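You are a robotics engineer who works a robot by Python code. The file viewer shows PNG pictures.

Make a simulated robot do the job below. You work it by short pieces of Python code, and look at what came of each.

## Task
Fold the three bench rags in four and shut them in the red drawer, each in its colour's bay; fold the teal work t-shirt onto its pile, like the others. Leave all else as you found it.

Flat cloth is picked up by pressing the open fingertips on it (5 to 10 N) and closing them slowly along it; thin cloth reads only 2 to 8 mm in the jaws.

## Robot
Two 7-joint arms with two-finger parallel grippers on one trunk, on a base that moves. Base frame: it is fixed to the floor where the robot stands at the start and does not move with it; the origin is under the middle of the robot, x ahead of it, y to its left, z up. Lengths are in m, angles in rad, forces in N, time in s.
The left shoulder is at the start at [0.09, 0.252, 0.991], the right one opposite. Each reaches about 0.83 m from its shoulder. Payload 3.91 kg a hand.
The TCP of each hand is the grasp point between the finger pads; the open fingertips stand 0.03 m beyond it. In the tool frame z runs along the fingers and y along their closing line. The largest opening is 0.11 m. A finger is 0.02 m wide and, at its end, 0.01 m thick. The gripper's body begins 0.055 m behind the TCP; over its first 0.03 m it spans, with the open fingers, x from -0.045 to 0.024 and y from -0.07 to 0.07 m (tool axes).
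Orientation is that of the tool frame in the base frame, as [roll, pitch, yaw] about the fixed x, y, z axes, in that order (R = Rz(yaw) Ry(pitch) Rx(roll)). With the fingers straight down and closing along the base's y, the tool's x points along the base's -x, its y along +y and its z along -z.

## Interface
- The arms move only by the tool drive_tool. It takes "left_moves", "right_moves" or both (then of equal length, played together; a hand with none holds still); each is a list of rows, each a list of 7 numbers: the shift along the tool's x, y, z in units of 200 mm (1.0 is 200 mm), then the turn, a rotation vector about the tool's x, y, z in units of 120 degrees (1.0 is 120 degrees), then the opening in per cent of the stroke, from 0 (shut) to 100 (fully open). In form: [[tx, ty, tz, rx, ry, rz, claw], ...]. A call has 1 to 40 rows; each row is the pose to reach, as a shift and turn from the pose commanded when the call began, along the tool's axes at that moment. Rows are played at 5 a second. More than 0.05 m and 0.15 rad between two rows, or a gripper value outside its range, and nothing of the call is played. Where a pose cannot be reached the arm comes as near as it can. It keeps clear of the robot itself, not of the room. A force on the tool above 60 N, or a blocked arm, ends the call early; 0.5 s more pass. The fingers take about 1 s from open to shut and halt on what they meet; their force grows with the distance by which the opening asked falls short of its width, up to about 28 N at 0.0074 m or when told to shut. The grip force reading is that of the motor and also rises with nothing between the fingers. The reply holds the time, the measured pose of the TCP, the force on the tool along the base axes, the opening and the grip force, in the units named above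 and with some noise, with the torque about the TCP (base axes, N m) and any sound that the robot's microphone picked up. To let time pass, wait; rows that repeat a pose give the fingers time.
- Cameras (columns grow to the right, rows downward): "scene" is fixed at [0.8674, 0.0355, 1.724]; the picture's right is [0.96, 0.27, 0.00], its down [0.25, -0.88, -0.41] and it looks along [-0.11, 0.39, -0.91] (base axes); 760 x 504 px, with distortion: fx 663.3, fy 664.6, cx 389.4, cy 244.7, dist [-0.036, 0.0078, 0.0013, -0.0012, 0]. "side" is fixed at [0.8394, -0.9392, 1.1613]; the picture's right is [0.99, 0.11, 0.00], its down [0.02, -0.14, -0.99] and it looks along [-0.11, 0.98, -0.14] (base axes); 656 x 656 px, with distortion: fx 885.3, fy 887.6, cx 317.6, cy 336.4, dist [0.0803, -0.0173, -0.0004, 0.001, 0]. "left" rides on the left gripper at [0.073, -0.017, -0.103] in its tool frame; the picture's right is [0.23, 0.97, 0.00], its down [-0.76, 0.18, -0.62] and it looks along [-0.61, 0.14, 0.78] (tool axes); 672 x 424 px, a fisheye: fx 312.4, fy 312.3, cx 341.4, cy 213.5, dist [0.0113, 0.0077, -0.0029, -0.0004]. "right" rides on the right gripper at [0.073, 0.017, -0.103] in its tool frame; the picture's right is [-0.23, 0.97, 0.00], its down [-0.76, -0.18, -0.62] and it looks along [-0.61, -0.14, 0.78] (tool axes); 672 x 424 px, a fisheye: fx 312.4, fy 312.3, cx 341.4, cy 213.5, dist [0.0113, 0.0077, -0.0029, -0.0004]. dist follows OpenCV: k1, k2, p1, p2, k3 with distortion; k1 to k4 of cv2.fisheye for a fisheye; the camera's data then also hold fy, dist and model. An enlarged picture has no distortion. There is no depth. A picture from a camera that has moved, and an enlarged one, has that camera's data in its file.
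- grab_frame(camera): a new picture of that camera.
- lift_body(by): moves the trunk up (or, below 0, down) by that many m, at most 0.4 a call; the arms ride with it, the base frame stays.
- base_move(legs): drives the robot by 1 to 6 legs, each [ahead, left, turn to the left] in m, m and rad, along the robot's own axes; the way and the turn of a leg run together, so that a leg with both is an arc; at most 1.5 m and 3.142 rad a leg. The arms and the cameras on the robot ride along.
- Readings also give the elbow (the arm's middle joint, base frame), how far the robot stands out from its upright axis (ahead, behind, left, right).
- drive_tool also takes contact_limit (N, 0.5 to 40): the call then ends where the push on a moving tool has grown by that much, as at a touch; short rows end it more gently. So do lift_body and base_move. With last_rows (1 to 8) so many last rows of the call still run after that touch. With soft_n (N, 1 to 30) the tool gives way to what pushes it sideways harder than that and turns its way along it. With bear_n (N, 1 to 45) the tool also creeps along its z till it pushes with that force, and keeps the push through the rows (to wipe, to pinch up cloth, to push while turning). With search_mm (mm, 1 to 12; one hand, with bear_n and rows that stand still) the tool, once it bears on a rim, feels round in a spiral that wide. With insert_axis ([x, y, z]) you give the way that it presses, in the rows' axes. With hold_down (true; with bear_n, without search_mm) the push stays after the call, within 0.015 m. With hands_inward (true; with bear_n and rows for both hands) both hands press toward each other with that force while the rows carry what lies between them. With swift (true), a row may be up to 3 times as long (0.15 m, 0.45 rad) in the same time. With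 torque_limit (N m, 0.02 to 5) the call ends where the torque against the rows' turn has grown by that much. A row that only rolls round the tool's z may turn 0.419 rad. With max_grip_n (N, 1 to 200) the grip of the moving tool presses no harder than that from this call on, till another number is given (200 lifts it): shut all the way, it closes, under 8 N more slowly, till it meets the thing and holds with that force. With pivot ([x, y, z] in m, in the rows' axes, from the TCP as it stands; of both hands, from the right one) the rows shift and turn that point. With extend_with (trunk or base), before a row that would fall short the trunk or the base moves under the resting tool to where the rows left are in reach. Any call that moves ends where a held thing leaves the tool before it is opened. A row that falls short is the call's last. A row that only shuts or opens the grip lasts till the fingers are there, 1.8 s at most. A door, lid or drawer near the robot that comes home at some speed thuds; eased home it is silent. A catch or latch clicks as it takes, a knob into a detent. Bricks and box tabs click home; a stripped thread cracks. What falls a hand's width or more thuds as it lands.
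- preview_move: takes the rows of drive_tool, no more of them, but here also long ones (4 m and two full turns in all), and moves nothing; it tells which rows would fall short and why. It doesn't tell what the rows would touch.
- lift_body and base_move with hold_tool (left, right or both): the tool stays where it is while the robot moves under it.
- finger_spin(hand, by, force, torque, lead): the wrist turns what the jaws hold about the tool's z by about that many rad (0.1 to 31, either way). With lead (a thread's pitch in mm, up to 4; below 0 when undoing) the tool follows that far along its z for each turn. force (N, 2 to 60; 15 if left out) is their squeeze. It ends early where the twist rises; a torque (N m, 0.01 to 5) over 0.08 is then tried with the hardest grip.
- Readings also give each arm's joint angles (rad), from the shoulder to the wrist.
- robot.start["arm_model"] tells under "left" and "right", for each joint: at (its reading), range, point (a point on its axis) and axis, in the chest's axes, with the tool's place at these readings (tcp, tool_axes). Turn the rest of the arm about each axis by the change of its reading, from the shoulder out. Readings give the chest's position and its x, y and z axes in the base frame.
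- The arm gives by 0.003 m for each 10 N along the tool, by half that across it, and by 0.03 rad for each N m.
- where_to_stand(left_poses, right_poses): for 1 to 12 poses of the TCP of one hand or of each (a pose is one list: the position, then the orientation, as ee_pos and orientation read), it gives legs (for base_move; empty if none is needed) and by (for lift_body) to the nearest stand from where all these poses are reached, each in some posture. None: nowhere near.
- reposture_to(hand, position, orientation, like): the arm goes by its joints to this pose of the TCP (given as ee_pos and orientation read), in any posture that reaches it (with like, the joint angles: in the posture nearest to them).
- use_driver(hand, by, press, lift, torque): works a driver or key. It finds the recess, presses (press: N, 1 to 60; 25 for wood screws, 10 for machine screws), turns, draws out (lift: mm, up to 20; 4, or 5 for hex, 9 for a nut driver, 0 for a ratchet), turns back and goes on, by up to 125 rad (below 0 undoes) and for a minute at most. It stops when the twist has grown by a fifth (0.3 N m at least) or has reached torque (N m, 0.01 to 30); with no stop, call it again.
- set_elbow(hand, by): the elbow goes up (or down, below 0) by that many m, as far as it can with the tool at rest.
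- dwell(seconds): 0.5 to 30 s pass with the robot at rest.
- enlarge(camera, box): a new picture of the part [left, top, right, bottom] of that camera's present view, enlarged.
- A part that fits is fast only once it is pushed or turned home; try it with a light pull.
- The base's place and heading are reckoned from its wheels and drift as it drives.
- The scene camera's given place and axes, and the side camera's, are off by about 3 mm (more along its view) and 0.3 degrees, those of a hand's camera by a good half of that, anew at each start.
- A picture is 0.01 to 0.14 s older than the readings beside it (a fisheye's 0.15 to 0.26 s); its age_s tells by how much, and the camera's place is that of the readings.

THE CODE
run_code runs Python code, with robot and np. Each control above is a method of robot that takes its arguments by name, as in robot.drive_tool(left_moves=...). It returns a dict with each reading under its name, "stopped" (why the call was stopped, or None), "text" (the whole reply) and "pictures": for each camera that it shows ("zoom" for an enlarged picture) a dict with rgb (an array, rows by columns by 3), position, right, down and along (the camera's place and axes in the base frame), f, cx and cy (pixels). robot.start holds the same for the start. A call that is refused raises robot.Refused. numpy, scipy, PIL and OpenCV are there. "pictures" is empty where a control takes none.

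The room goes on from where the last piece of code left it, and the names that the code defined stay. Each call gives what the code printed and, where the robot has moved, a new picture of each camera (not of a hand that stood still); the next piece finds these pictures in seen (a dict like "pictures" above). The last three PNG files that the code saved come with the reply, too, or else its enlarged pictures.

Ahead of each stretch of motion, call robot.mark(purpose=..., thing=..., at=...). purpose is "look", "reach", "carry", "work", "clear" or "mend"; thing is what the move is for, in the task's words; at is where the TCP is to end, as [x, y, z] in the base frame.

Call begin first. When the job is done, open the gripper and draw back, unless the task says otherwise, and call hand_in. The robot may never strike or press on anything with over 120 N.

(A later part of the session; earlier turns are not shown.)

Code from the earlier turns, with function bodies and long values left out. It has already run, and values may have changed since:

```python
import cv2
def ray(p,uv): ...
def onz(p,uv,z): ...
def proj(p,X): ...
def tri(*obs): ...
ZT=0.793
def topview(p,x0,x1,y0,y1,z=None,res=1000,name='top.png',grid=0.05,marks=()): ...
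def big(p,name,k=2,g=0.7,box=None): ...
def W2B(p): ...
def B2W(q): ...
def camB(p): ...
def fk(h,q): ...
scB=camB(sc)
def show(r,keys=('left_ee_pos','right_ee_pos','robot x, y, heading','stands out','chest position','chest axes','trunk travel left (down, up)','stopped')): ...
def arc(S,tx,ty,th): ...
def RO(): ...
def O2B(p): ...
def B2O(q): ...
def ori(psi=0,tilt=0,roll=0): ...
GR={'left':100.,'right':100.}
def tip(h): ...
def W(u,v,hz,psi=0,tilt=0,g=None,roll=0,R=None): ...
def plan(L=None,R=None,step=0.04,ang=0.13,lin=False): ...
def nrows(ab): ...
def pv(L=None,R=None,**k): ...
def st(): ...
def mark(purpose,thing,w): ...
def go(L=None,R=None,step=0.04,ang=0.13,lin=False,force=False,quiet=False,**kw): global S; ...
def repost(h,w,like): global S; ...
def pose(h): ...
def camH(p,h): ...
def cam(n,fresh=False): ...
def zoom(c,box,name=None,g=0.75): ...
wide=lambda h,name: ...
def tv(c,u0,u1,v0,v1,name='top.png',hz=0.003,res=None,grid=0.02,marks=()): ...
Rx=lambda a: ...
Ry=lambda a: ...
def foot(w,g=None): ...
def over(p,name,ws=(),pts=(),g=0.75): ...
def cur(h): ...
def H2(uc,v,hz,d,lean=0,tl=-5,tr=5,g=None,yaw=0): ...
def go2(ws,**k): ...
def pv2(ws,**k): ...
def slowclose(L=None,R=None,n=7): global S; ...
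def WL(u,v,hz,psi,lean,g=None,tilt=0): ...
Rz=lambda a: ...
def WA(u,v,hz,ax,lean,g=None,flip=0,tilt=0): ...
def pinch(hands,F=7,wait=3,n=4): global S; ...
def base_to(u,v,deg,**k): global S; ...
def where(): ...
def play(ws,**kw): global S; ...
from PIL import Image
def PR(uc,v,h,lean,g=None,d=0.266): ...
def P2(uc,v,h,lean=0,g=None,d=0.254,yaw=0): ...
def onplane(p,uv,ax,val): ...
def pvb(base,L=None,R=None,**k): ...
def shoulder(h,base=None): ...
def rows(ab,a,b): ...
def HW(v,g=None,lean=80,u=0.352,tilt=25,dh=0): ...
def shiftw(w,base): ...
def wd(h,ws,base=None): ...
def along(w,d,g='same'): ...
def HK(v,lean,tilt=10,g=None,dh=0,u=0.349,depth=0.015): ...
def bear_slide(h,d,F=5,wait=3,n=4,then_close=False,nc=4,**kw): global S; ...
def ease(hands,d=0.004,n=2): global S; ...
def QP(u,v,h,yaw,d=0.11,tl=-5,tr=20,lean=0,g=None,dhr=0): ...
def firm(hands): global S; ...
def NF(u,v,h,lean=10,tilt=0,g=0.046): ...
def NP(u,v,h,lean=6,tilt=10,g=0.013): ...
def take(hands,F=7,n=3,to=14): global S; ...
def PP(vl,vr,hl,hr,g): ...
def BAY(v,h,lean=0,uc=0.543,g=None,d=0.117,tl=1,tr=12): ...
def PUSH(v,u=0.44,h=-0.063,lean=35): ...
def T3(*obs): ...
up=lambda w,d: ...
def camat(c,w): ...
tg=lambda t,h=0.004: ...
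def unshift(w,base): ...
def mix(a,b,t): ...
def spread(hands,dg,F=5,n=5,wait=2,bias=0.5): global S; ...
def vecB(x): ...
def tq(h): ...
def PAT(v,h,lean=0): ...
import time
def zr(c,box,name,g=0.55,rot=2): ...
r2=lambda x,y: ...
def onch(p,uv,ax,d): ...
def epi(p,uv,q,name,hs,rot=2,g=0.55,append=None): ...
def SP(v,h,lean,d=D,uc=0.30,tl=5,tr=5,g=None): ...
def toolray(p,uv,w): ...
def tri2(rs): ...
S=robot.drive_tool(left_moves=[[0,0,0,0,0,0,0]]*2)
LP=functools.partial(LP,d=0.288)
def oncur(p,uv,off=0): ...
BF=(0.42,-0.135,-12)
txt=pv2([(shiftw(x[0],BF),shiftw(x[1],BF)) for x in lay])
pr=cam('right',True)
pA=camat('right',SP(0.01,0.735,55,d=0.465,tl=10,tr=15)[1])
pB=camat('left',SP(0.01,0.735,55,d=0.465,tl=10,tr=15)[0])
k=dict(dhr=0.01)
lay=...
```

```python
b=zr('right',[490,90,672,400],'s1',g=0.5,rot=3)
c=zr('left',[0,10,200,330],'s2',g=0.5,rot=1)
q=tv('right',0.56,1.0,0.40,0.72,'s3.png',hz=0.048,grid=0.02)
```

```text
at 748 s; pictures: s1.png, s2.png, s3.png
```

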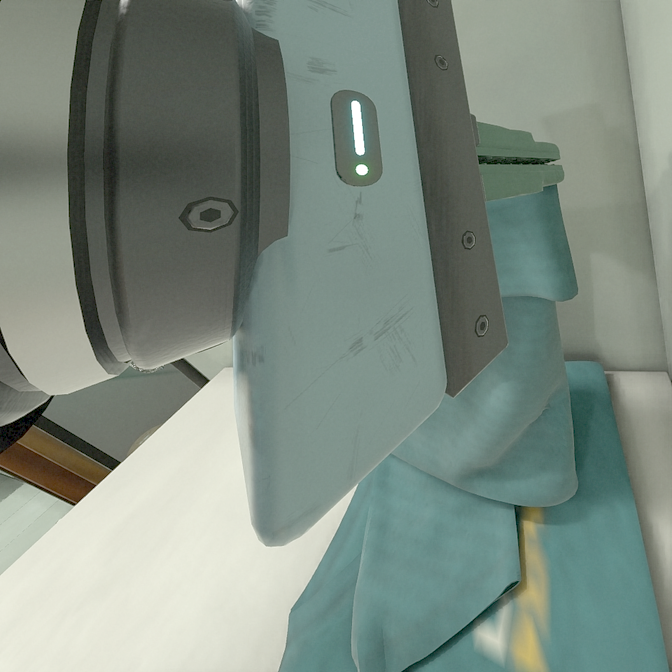

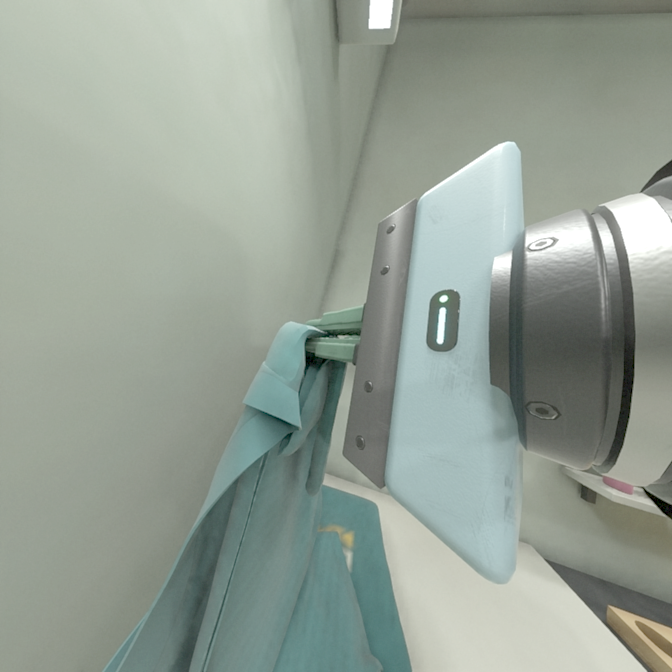

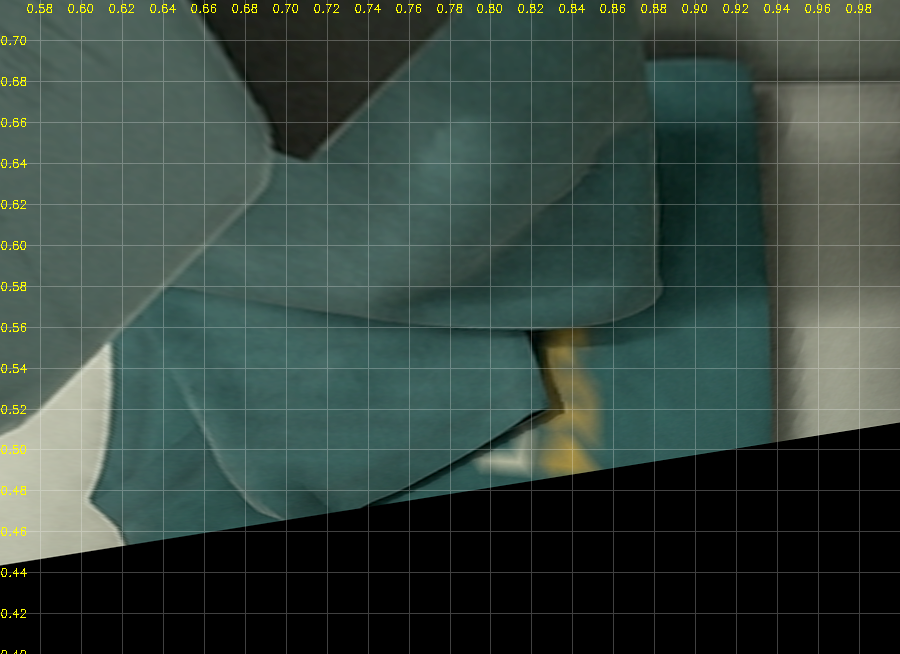

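```python
k=dict(dhr=0.015)
far=[LP(0.788,0.668,0.348,0,57,5,80,21,**k),LP(0.788,0.674,0.328,0,57,6,80,21,**k)]
print(wd('left',[x[0] for x in far]),wd('right',[x[1] for x in far]))
go2(far,step=0.018,ang=0.1)
q=tv('right',0.56,1.0,0.44,0.74,'s3.png',hz=0.048,grid=0.02)
b=zr('right',[520,90,672,330],'s1',g=0.5,rot=3)
c=zr('left',[0,20,170,290],'s2',g=0.5,rot=1)
```

```text
[0.619, 0.625] [0.627, 0.633]
left tip [0.6435 0.674  0.3275] z [ 0.54  0.84 -0.11] y [0.06 0.09 0.99] w 0.0049 gf 27.8 F [ 3.2 -0.3 -0.2] elb [0.31 0.26 1.1 ] q [ 1.6  -0.13 -0.71  0.73  0.08 -0.41 -1.03]
right tip [0.932  0.6729 0.3429] z [ 0.36  0.92 -0.17] y [-0.   -0.18 -0.98] w 0.002 gf 27.3 F [-2.1  0.4 -0.2] elb [0.83 0.16 1.17] q [ 1.89  0.36 -1.45  0.61  0.33 -0.45 -0.48]
t 749.7 stopped None {"left joints allow a turn about the tool's z of": [4.014, -1.222], "right joints allow a turn about the tool's z of": [6.283, -3.316], 'stops so far': 1}
at 751 s; pictures: scene, right, left, side, s3.png, s1.png, s2.png
```

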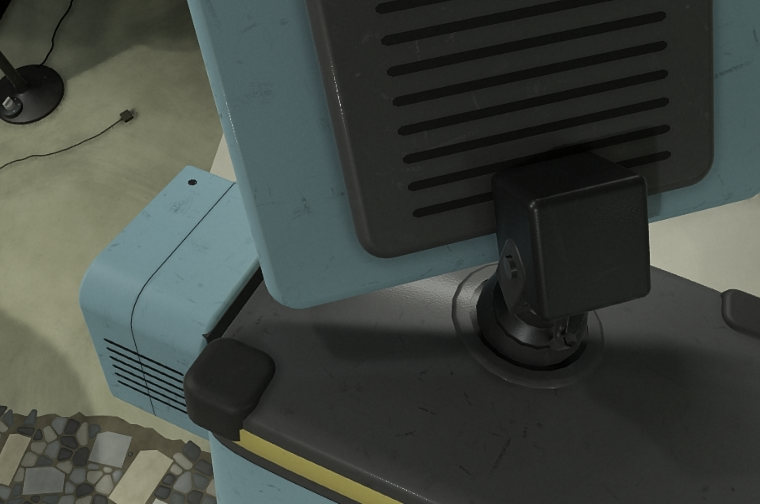

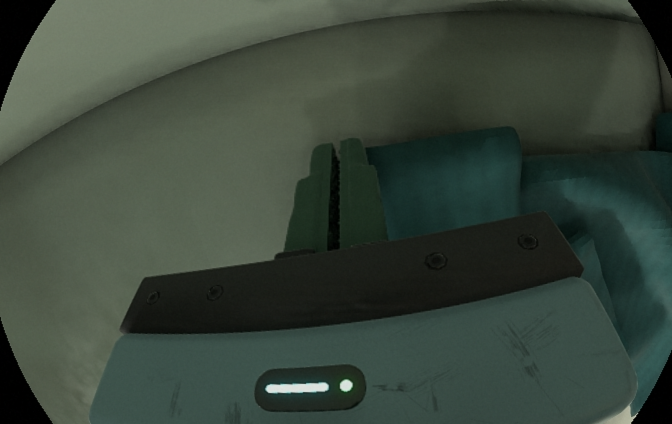

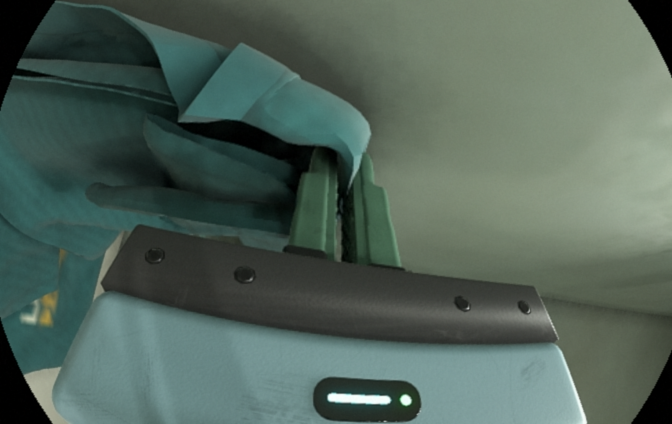

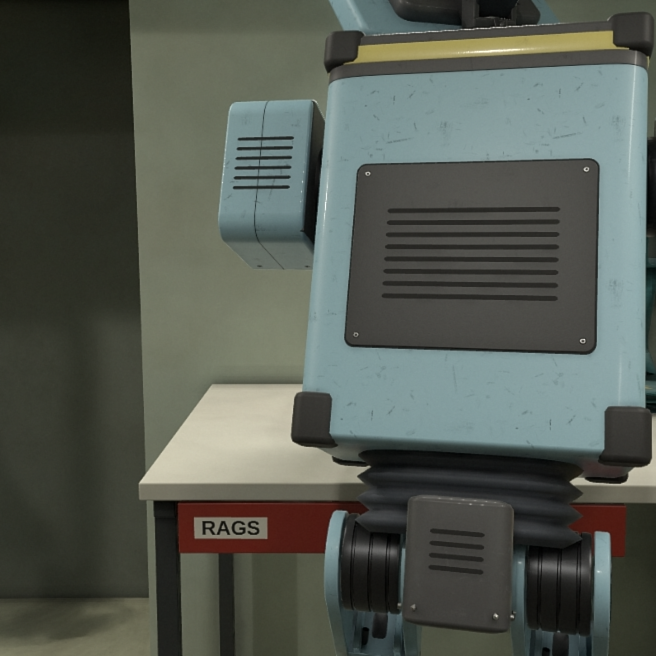

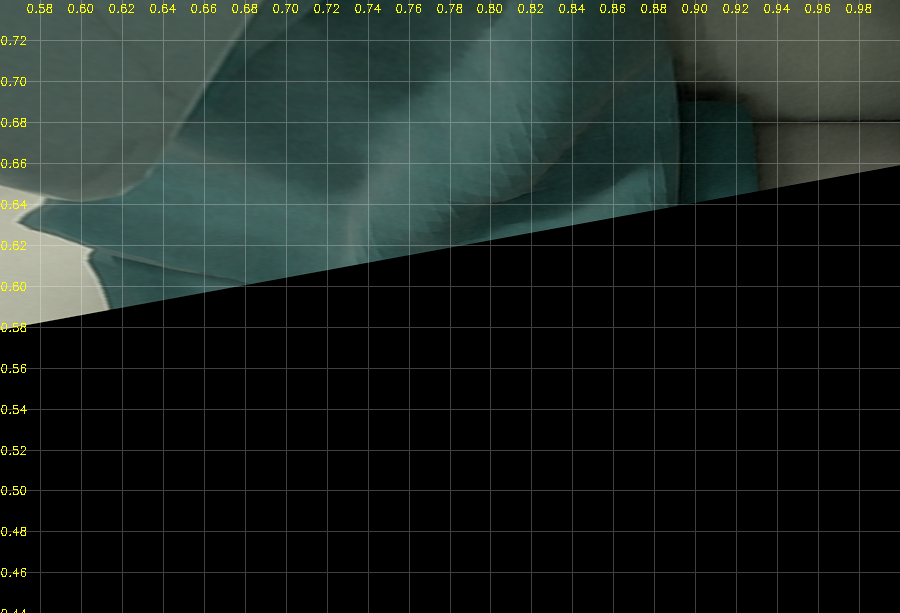

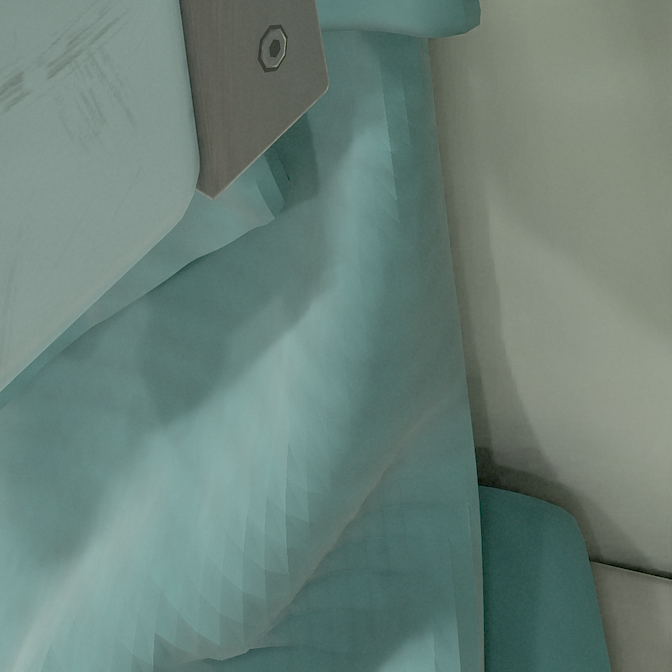

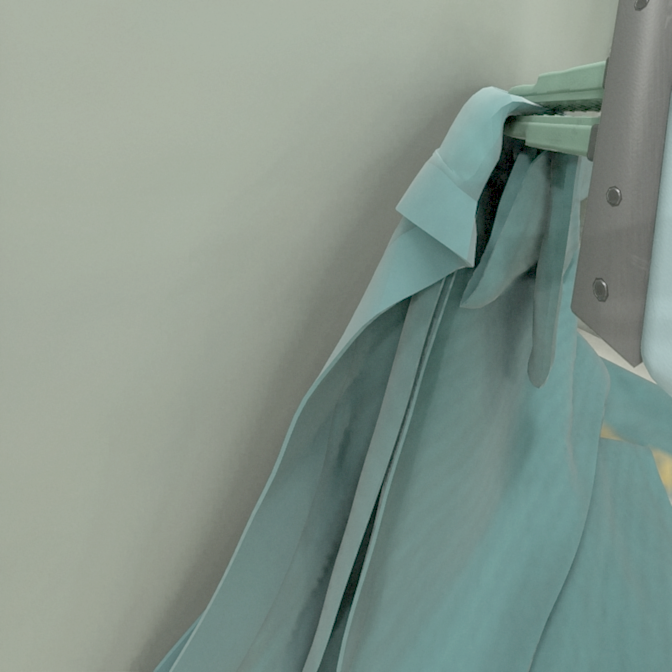

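```python
ret=[LP(0.787,0.625,0.266,0,48,9,62,22,dhr=0.012),LP(0.786,0.555,0.196,0,33,13,42,25,dhr=0.008),LP(0.785,0.49,0.133,0,15,17,27,27,dhr=0.002),LP(0.784,0.455,0.10,0,6,19,21,28,dhr=-0.002)]
fin=LP(0.784,0.422,0.072,0,0,20,18,28,dhr=-0.008)
print(wd('left',[x[0] for x in ret+[fin]]),wd('right',[x[1] for x in ret+[fin]]),pv2(ret+[fin]))
mark('work','teal t-shirt',fin[1])
go2(ret[:2],step=0.02,ang=0.1,quiet=True)
e=O2B(S['right_elbow']);print('elbow',e)
if e[0]<0.925: go2(ret[2:],step=0.02,ang=0.1)
else: st()
```

```text
[0.594, 0.566, 0.567, 0.573, 0.574] [0.606, 0.582, 0.565, 0.554, 0.54] (10, 'every row is in reach')
elbow [0.8934 0.1178 1.1709]
left tip [0.6397 0.4542 0.0999] z [ 0.94  0.09 -0.33] y [0.32 0.03 0.95] w 0.0049 gf 28.3 F [ 2.  -0.9  1.1] elb [0.21 0.3  1.15] q [ 1.9   0.19 -2.27  1.17  0.99  0.46 -0.89]
right tip [0.9287 0.455  0.0972] z [ 0.47  0.32 -0.82] y [ 0.   -0.93 -0.36] w 0.002 gf 27.4 F [ 0.5 -0.2  0. ] elb [0.91 0.1  1.15] q [ 1.82  0.66 -1.71  1.28  0.91 -1.28 -0.9 ]
t 755.6 stopped None {"left joints allow a turn about the tool's z of": [3.491, -4.014], "right joints allow a turn about the tool's z of": [5.061, -2.269], 'stops so far': 1}
at 756 s; pictures: scene, right, left, side
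```

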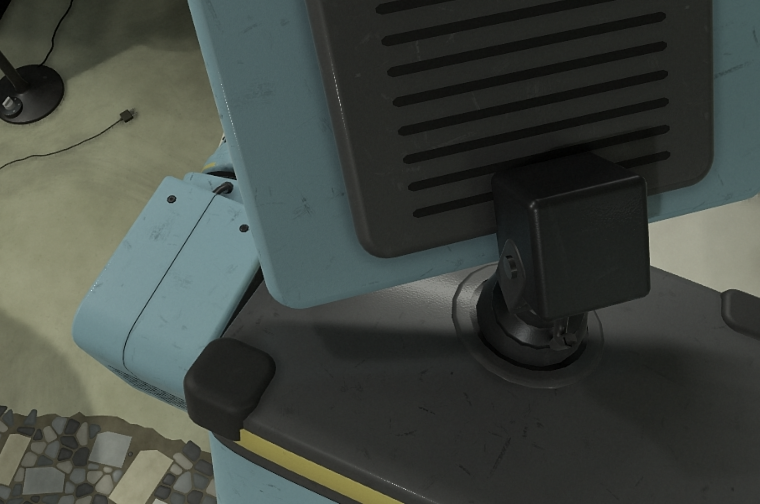

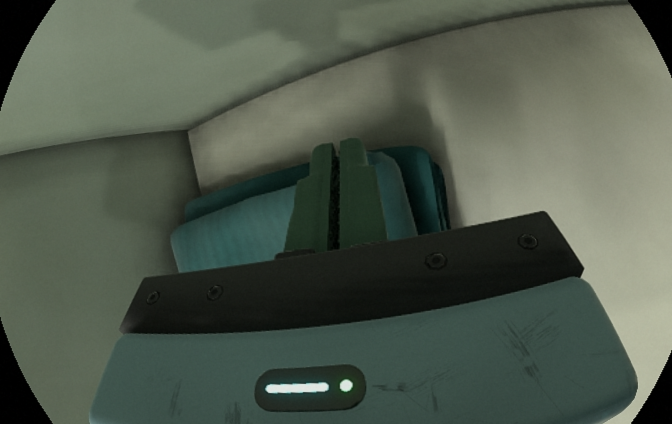

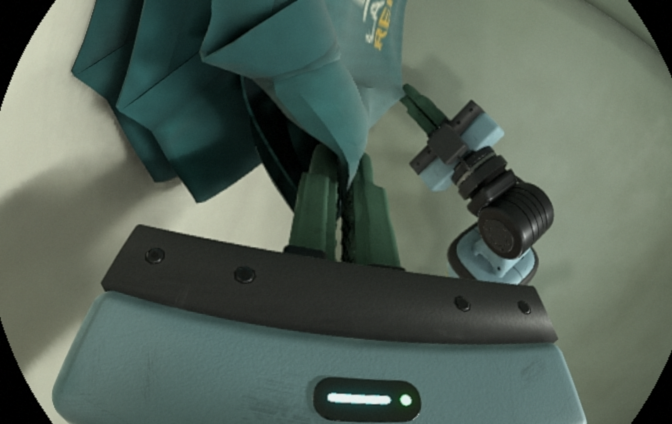

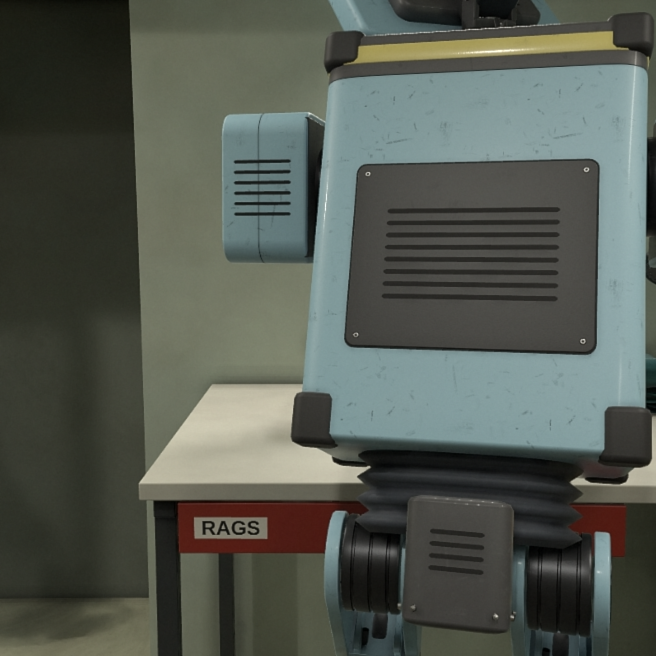

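```python
q=tv('right',0.80,1.0,0.38,0.74,'s3.png',hz=0.055,grid=0.02)
c=zr('left',[40,0,460,260],'s2',g=0.55,rot=1)
b=zr('right',[150,110,470,300],'s1',g=0.55,rot=3)
```

```text
at 756 s; pictures: s3.png, s2.png, s1.png
```

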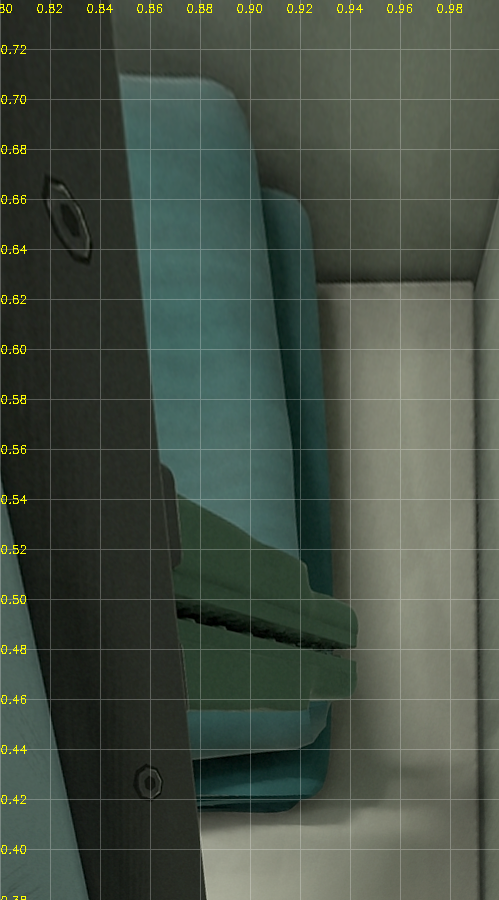

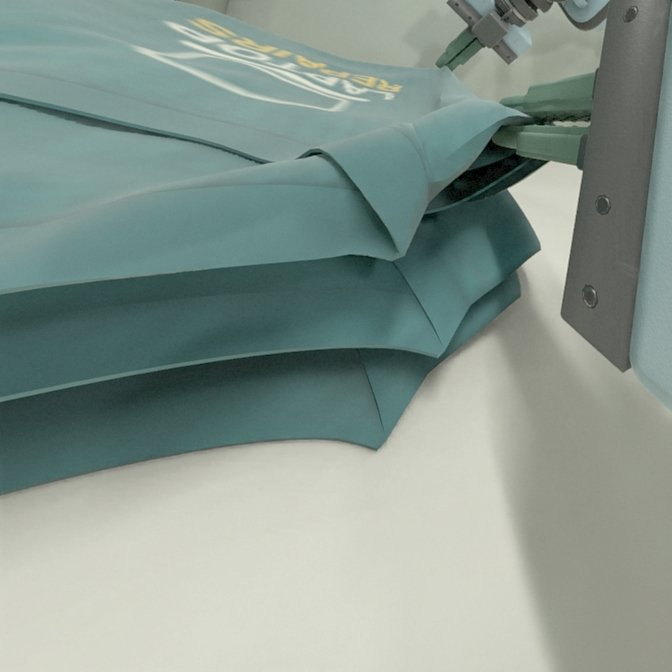

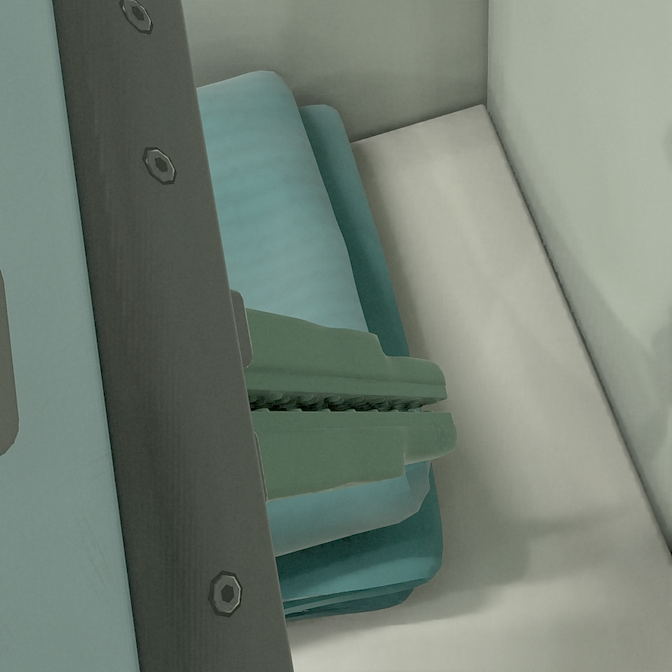

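```python
fin=LP(0.785,0.428,0.072,0,0,18,18,28,dhr=-0.006)
go2([fin],step=0.015,quiet=True)
print(tq('left'),tq('right'),O2B(S['right_elbow']))
l1=(fin[0][0]+np.array([0,0,0.003]),fin[0][1],0.016/0.11*100)
l2=along(l1,-0.05);l2=(l2[0]+np.array([0,-0.004,-0.008]),l2[1],l2[2])
mark('clear','teal t-shirt',l2)
S=robot.drive_tool(left_moves=[[0,0.003/0.2,0,0,0,0,15]]);GR['left']=15.
go(L=[l2],step=0.015)
c=zr('left',[40,0,460,260],'s2',g=0.55,rot=1)
```

```text
(array([0.019, 0.249, 0.14 ]), array([ 1.6, -0.7,  1.8])) (array([ 0.023,  0.108, -0.02 ]), array([ 0.1, -0. ,  0.2])) [0.921  0.0873 1.137 ]
left tip [0.5936 0.4233 0.0824] z [ 0.95  0.   -0.31] y [ 0.31 -0.    0.95] w 0.0168 gf 0.0 F [ 1.7 -1.1  1.3] elb [0.16 0.3  1.14] q [ 1.85  0.34 -2.23  1.3   0.8   0.51 -0.89]
right tip [0.9293 0.4284 0.067 ] z [ 0.47  0.28 -0.84] y [ 0.   -0.95 -0.31] w 0.002 gf 28.5 F [ 0.2 -0.3  0.3] elb [0.92 0.09 1.14] q [ 1.78  0.7  -1.73  1.34  0.9  -1.29 -0.87]
t 759.4 stopped None {"left joints allow a turn about the tool's z of": [3.316, -4.014], 'stops so far': 1}
at 760 s; pictures: scene, right, left, side, s2.png
```

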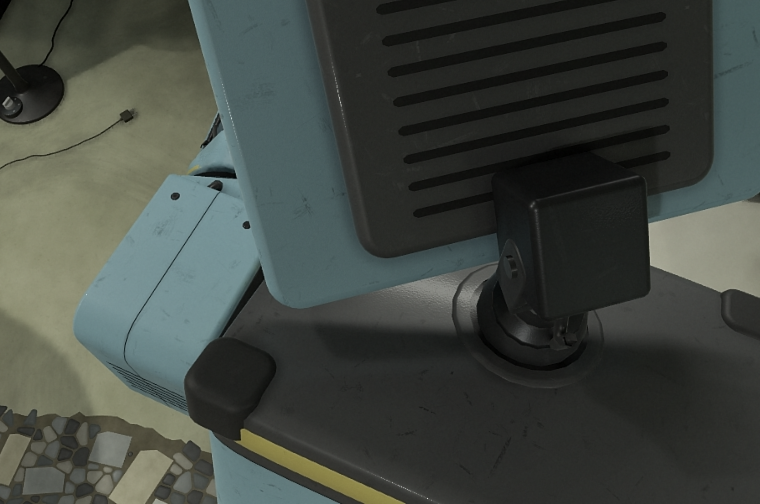

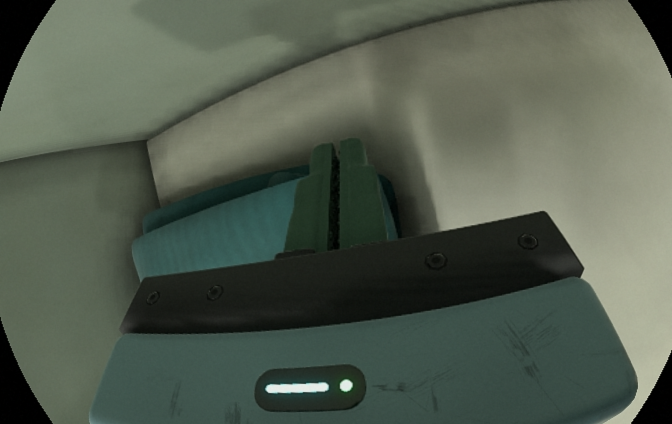

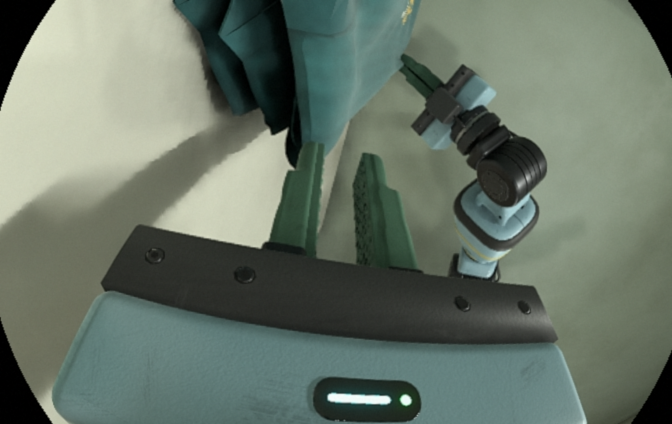

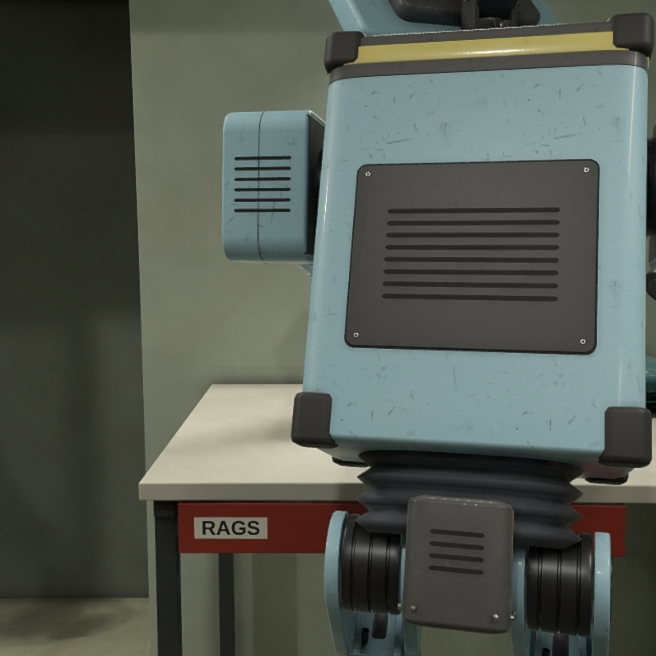

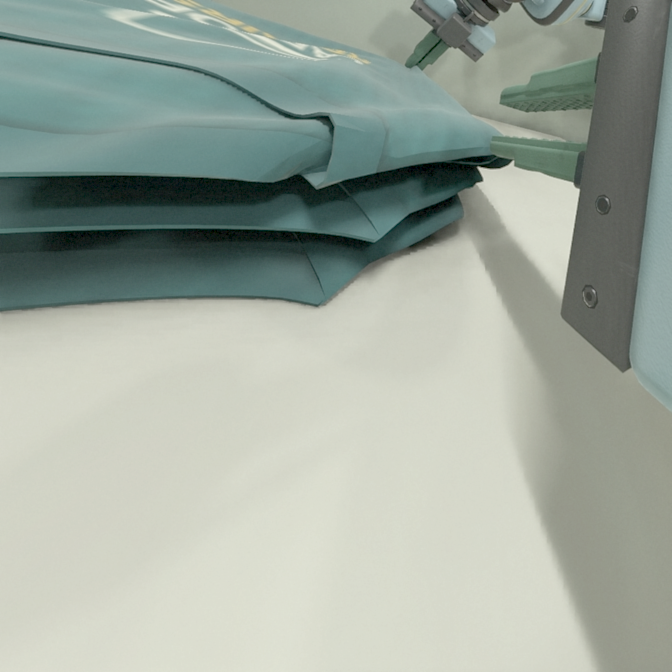

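```python
mark('clear','teal t-shirt',W(0.88,0.46,0.27,R=Rx(10)@ori(90,-15)))
S=robot.drive_tool(right_moves=[[0,0,0,0,0,0,18]]);GR['right']=18.
r0=cur('right')
R=[up((r0[0],r0[1],20.),0.035),W(0.90,0.45,0.18,R=Rx(12)@ori(90,-22),g=0.035),W(0.88,0.47,0.30,R=Rx(10)@ori(90,-15),g=0.05)]
l0=cur('left')
L=[W(0.58,0.42,0.11,R=Rz(-90)@Rx(68)@ori(-90,0),g=0.025),W(0.57,0.42,0.20,R=Rz(-60)@Rx(50)@ori(-90,5),g=0.04),W(0.58,0.44,0.28,R=Rx(22)@ori(-90,15),g=0.05)]
print(wd('left',L),wd('right',R),pv(L,R))
go(L,R,step=0.03)
```

```text
[0.53, 0.451, 0.525] [0.536, 0.561, 0.599] (14, 'every row is in reach')
left tip [0.58   0.4407 0.2799] z [ 0.26  0.36 -0.9 ] y [0.   0.93 0.37] w 0.051 gf 0.1 F [0.  0.3 0. ] elb [0.23 0.26 1.34] q [ 2.48  0.13 -2.06  1.45  1.82 -0.95 -0.17]
right tip [0.8802 0.4703 0.3003] z [ 0.26  0.17 -0.95] y [-0.   -0.99 -0.17] w 0.0499 gf 0.1 F [ 0.7 -0.2  0.1] elb [0.86 0.13 1.24] q [ 2.13  0.48 -1.53  0.94  1.33 -1.67 -1.34]
t 768.3 stopped None {"left joints allow a turn about the tool's z of": [2.793, -3.491], "right joints allow a turn about the tool's z of": [4.363, -1.571], 'stops so far': 1}
at 768 s; pictures: scene, right, left, side
```

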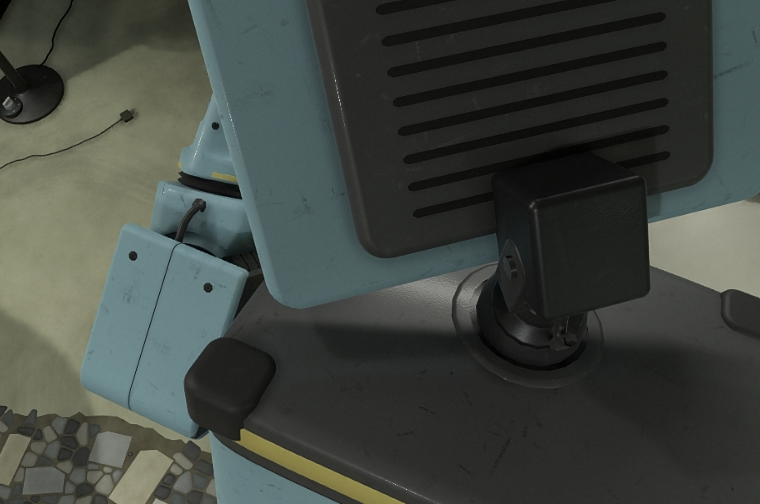

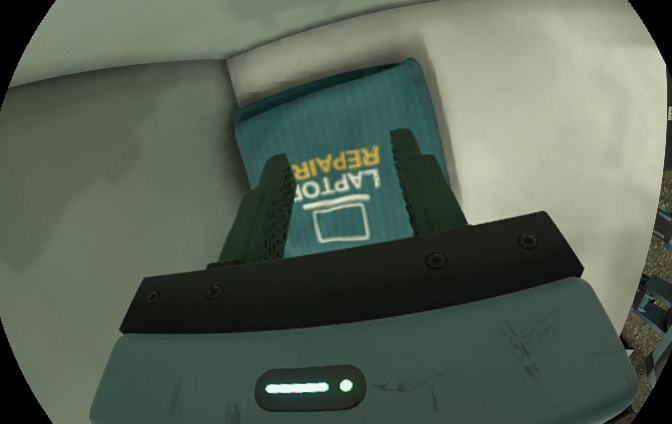

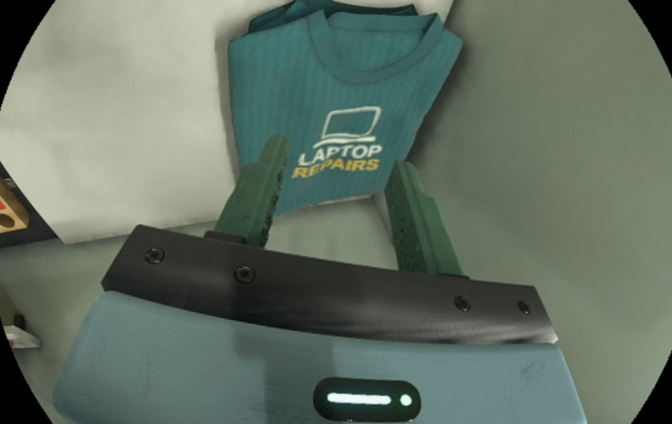

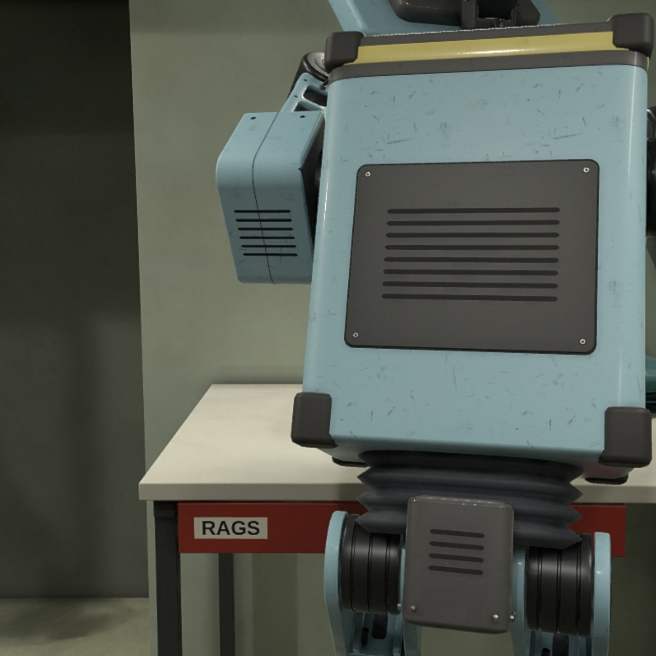

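```python
q1=tv('left',0.52,1.0,0.36,0.74,'s1.png',hz=0.062,grid=0.02)
q2=tv('right',0.52,1.0,0.36,0.74,'s2.png',hz=0.062,grid=0.02)
b=zoom('right',[220,30,460,200],'s3',g=0.55)
```

```text
at 768 s; pictures: s1.png, s2.png, s3.png
```

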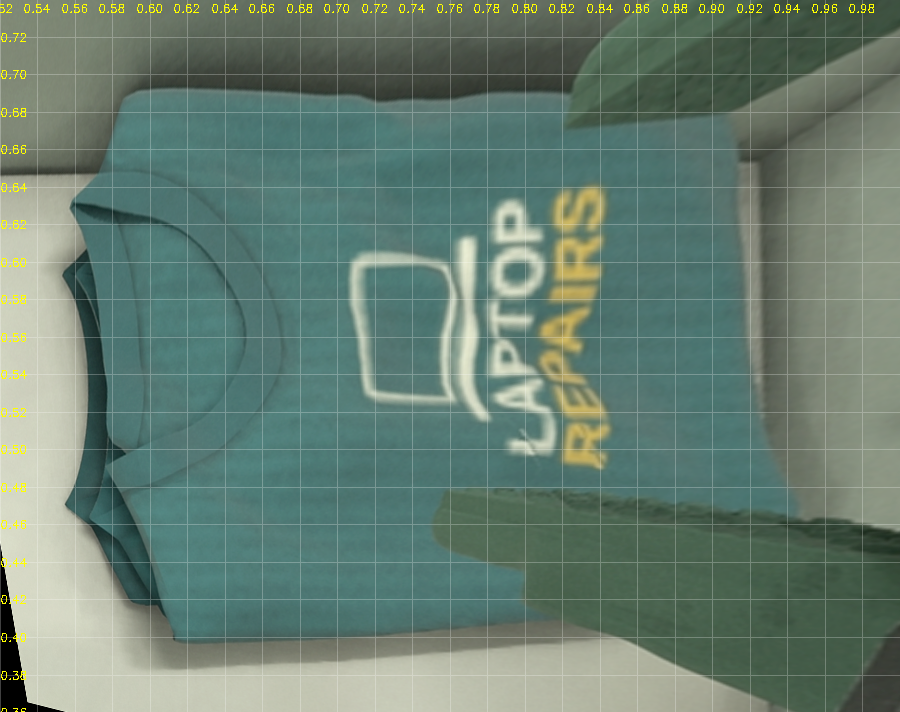

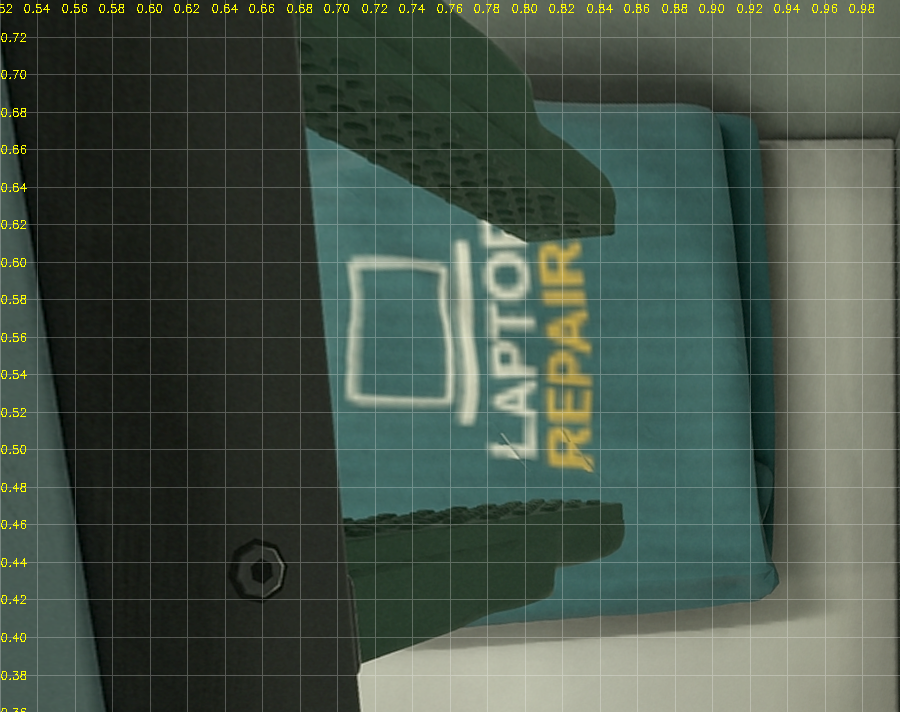

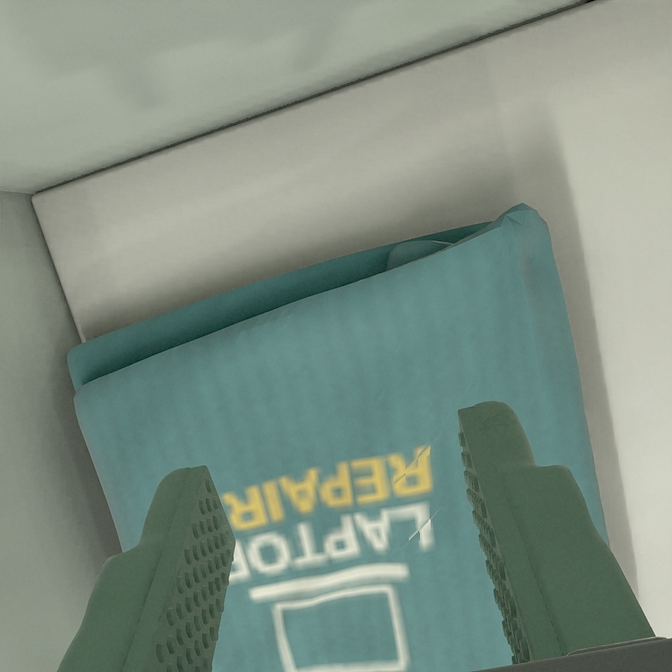

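```python
pl=cam('left',True);pr=cam('right',True)
def P(px,py): return np.array([0.52+px/1875,0.74-py/1875,ZT+0.062])
for nm,a_,b_ in [('iconTL',(366,394),(349,399)),('iconTR',(355,259),(351,262)),('iconBL',(452,400),(450,402)),('iconBR',(447,266),(444,269)),('barL',(485,418),(466,422)),('barR',(467,240),(461,243)),('Ltop',(512,453),(489,457)),('Rbot',(603,465),(592,469)),('O',(518,257),(506,262))]:
    print(nm,T3((pl,proj(pl,P(*a_))[0]),(pr,proj(pr,P(*b_))[0])))
```

```text
iconTL (array([0.7098, 0.526 , 0.0689]), [0.0006, 0.0006])
iconTR (array([0.7079, 0.6   , 0.0637]), [0.0005, 0.0005])
iconBL (array([0.7602, 0.5258, 0.0628]), [0.0004, 0.0004])
iconBR (array([0.7571, 0.5966, 0.0632]), [0.0006, 0.0006])
barL (array([0.7713, 0.5136, 0.0695]), [0.0003, 0.0003])
barR (array([0.7667, 0.6097, 0.0644]), [0.0004, 0.0004])
Ltop (array([0.7839, 0.4949, 0.0709]), [0.0002, 0.0002])
Rbot (array([0.8365, 0.4898, 0.0663]), [0.0007, 0.0007])
O (array([0.7912, 0.5989, 0.0667]), [0.0007, 0.0007])
at 768 s; pictures: none, as the robot has not moved
```

```python
BE=(0.15,-0.42,-15)
eL=W(0.10,0.0,0.22,R=Rx(15)@ori(-100,5),g=0.11);eR=W(0.52,-0.06,0.20,R=Rx(10)@ori(80,0),g=0.11)
mark('clear','teal t-shirt',eR)
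base_to(*BE)
print(wd('left',[eL]),wd('right',[eR]),pv([eL],[eR]))
go([eL],[eR])
```

```text
base [  0.151  -0.416 -14.501] None None
[0.303] [0.355] (7, 'every row is in reach')
left tip [0.1001 0.001  0.2193] z [ 0.09  0.25 -0.97] y [0.17 0.95 0.26] w 0.1099 gf 0.1 F [-0.7  0.5 -0.3] elb [-0.22 -0.04  1.33] q [ 2.58  0.73 -2.1   2.37  1.57 -1.17  0.06]
right tip [ 0.5202 -0.0594  0.2   ] z [ 0.    0.17 -0.98] y [-0.17 -0.97 -0.17] w 0.1096 gf 0.1 F [ 0.5 -0.5 -0.1] elb [ 0.72 -0.33  1.19] q [ 1.91  1.08 -1.44  2.17  1.49 -1.55 -0.56]
t 773.1 stopped None {"left joints allow a turn about the tool's z of": [2.967, -2.967], "right joints allow a turn about the tool's z of": [3.491, -2.443], 'stops so far': 1}
at 773 s; pictures: scene, right, left, side
```

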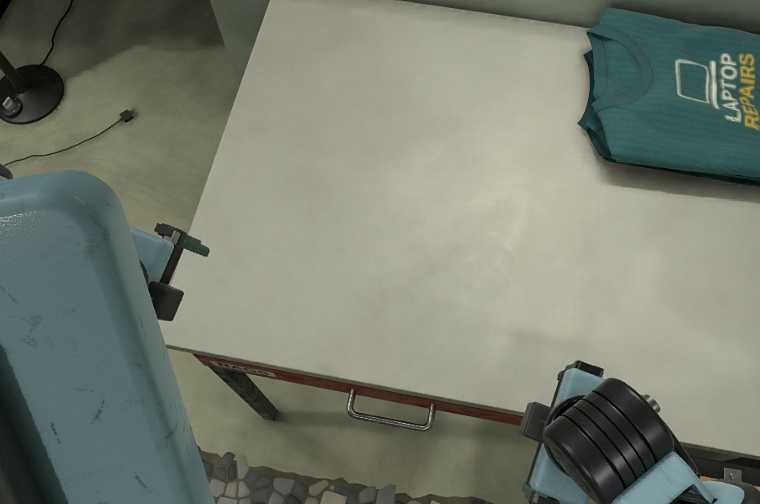

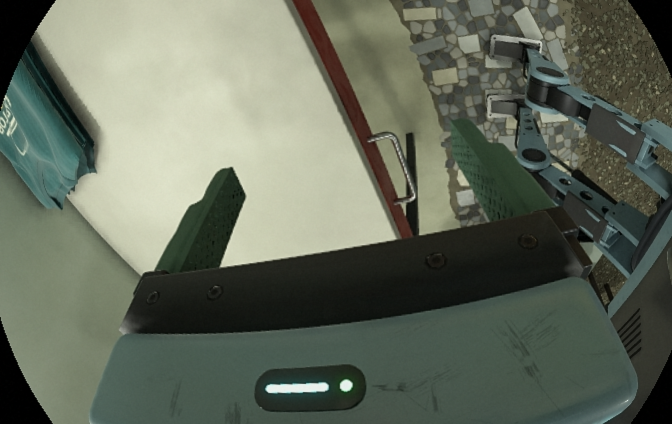

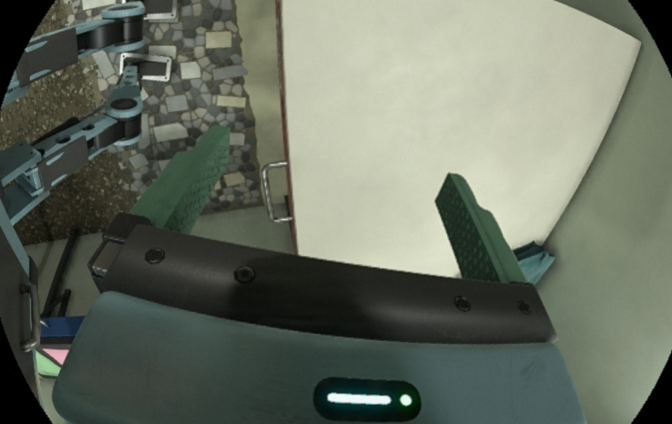

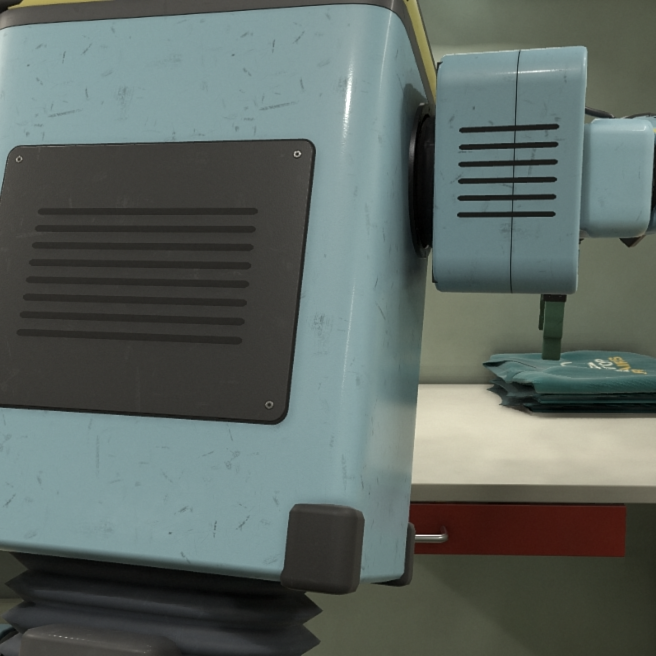

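```python
z=zoom('side',[470,310,656,450],'s1',g=0.6)
z2=zoom('scene',[560,0,760,200],'s2',g=0.6)
ps=cam('scene',True)
A=scB['rgb'][370:450,320:460];Bn=ps['rgb'][370:450,320:460]
Image.fromarray(np.vstack([cv2.resize(A,None,fx=5,fy=5,interpolation=cv2.INTER_CUBIC),cv2.resize(Bn,None,fx=5,fy=5,interpolation=cv2.INTER_CUBIC)])).save('s3.png')
```

```text
at 773 s; pictures: s1.png, s2.png, s3.png
```

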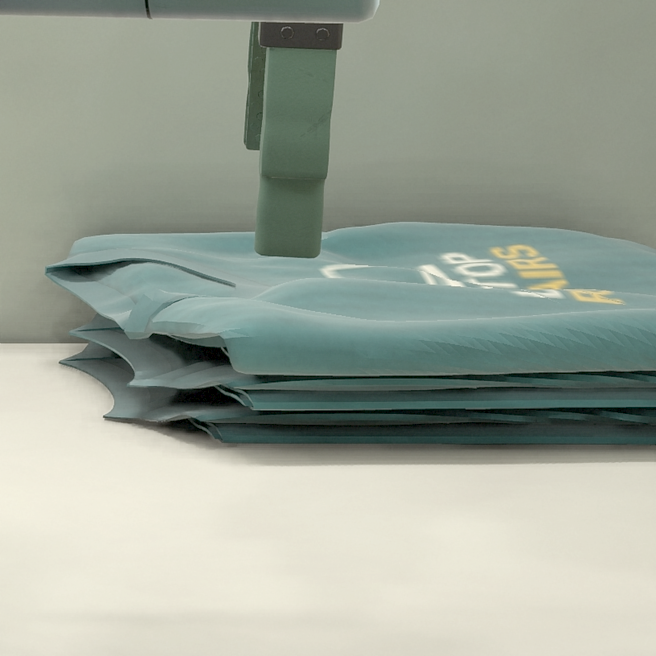

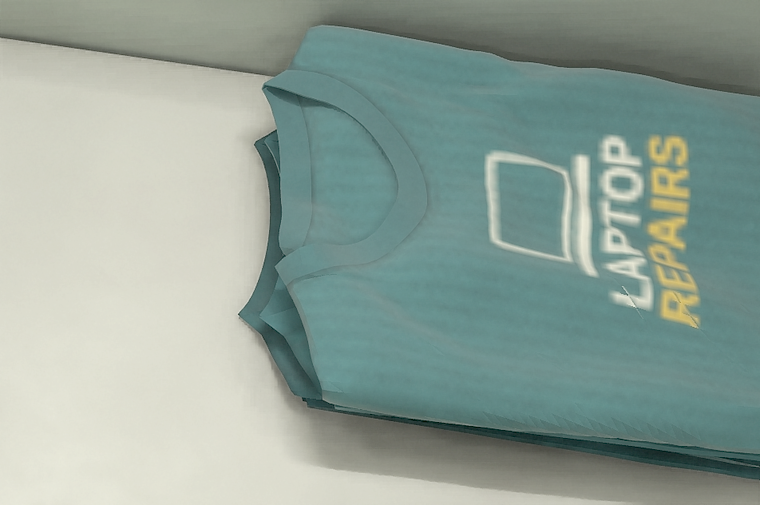

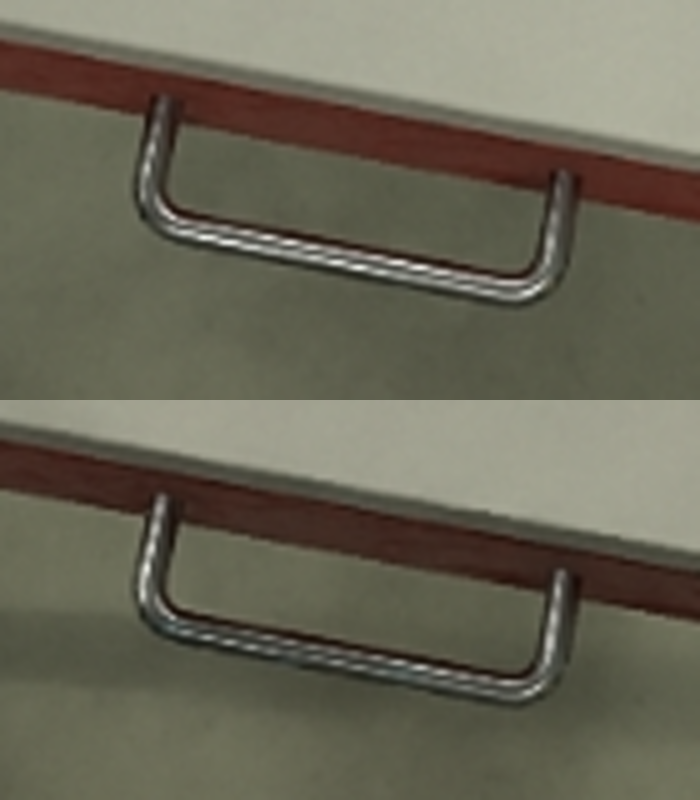

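Request:
hand_in()

```text
Handed in.
```

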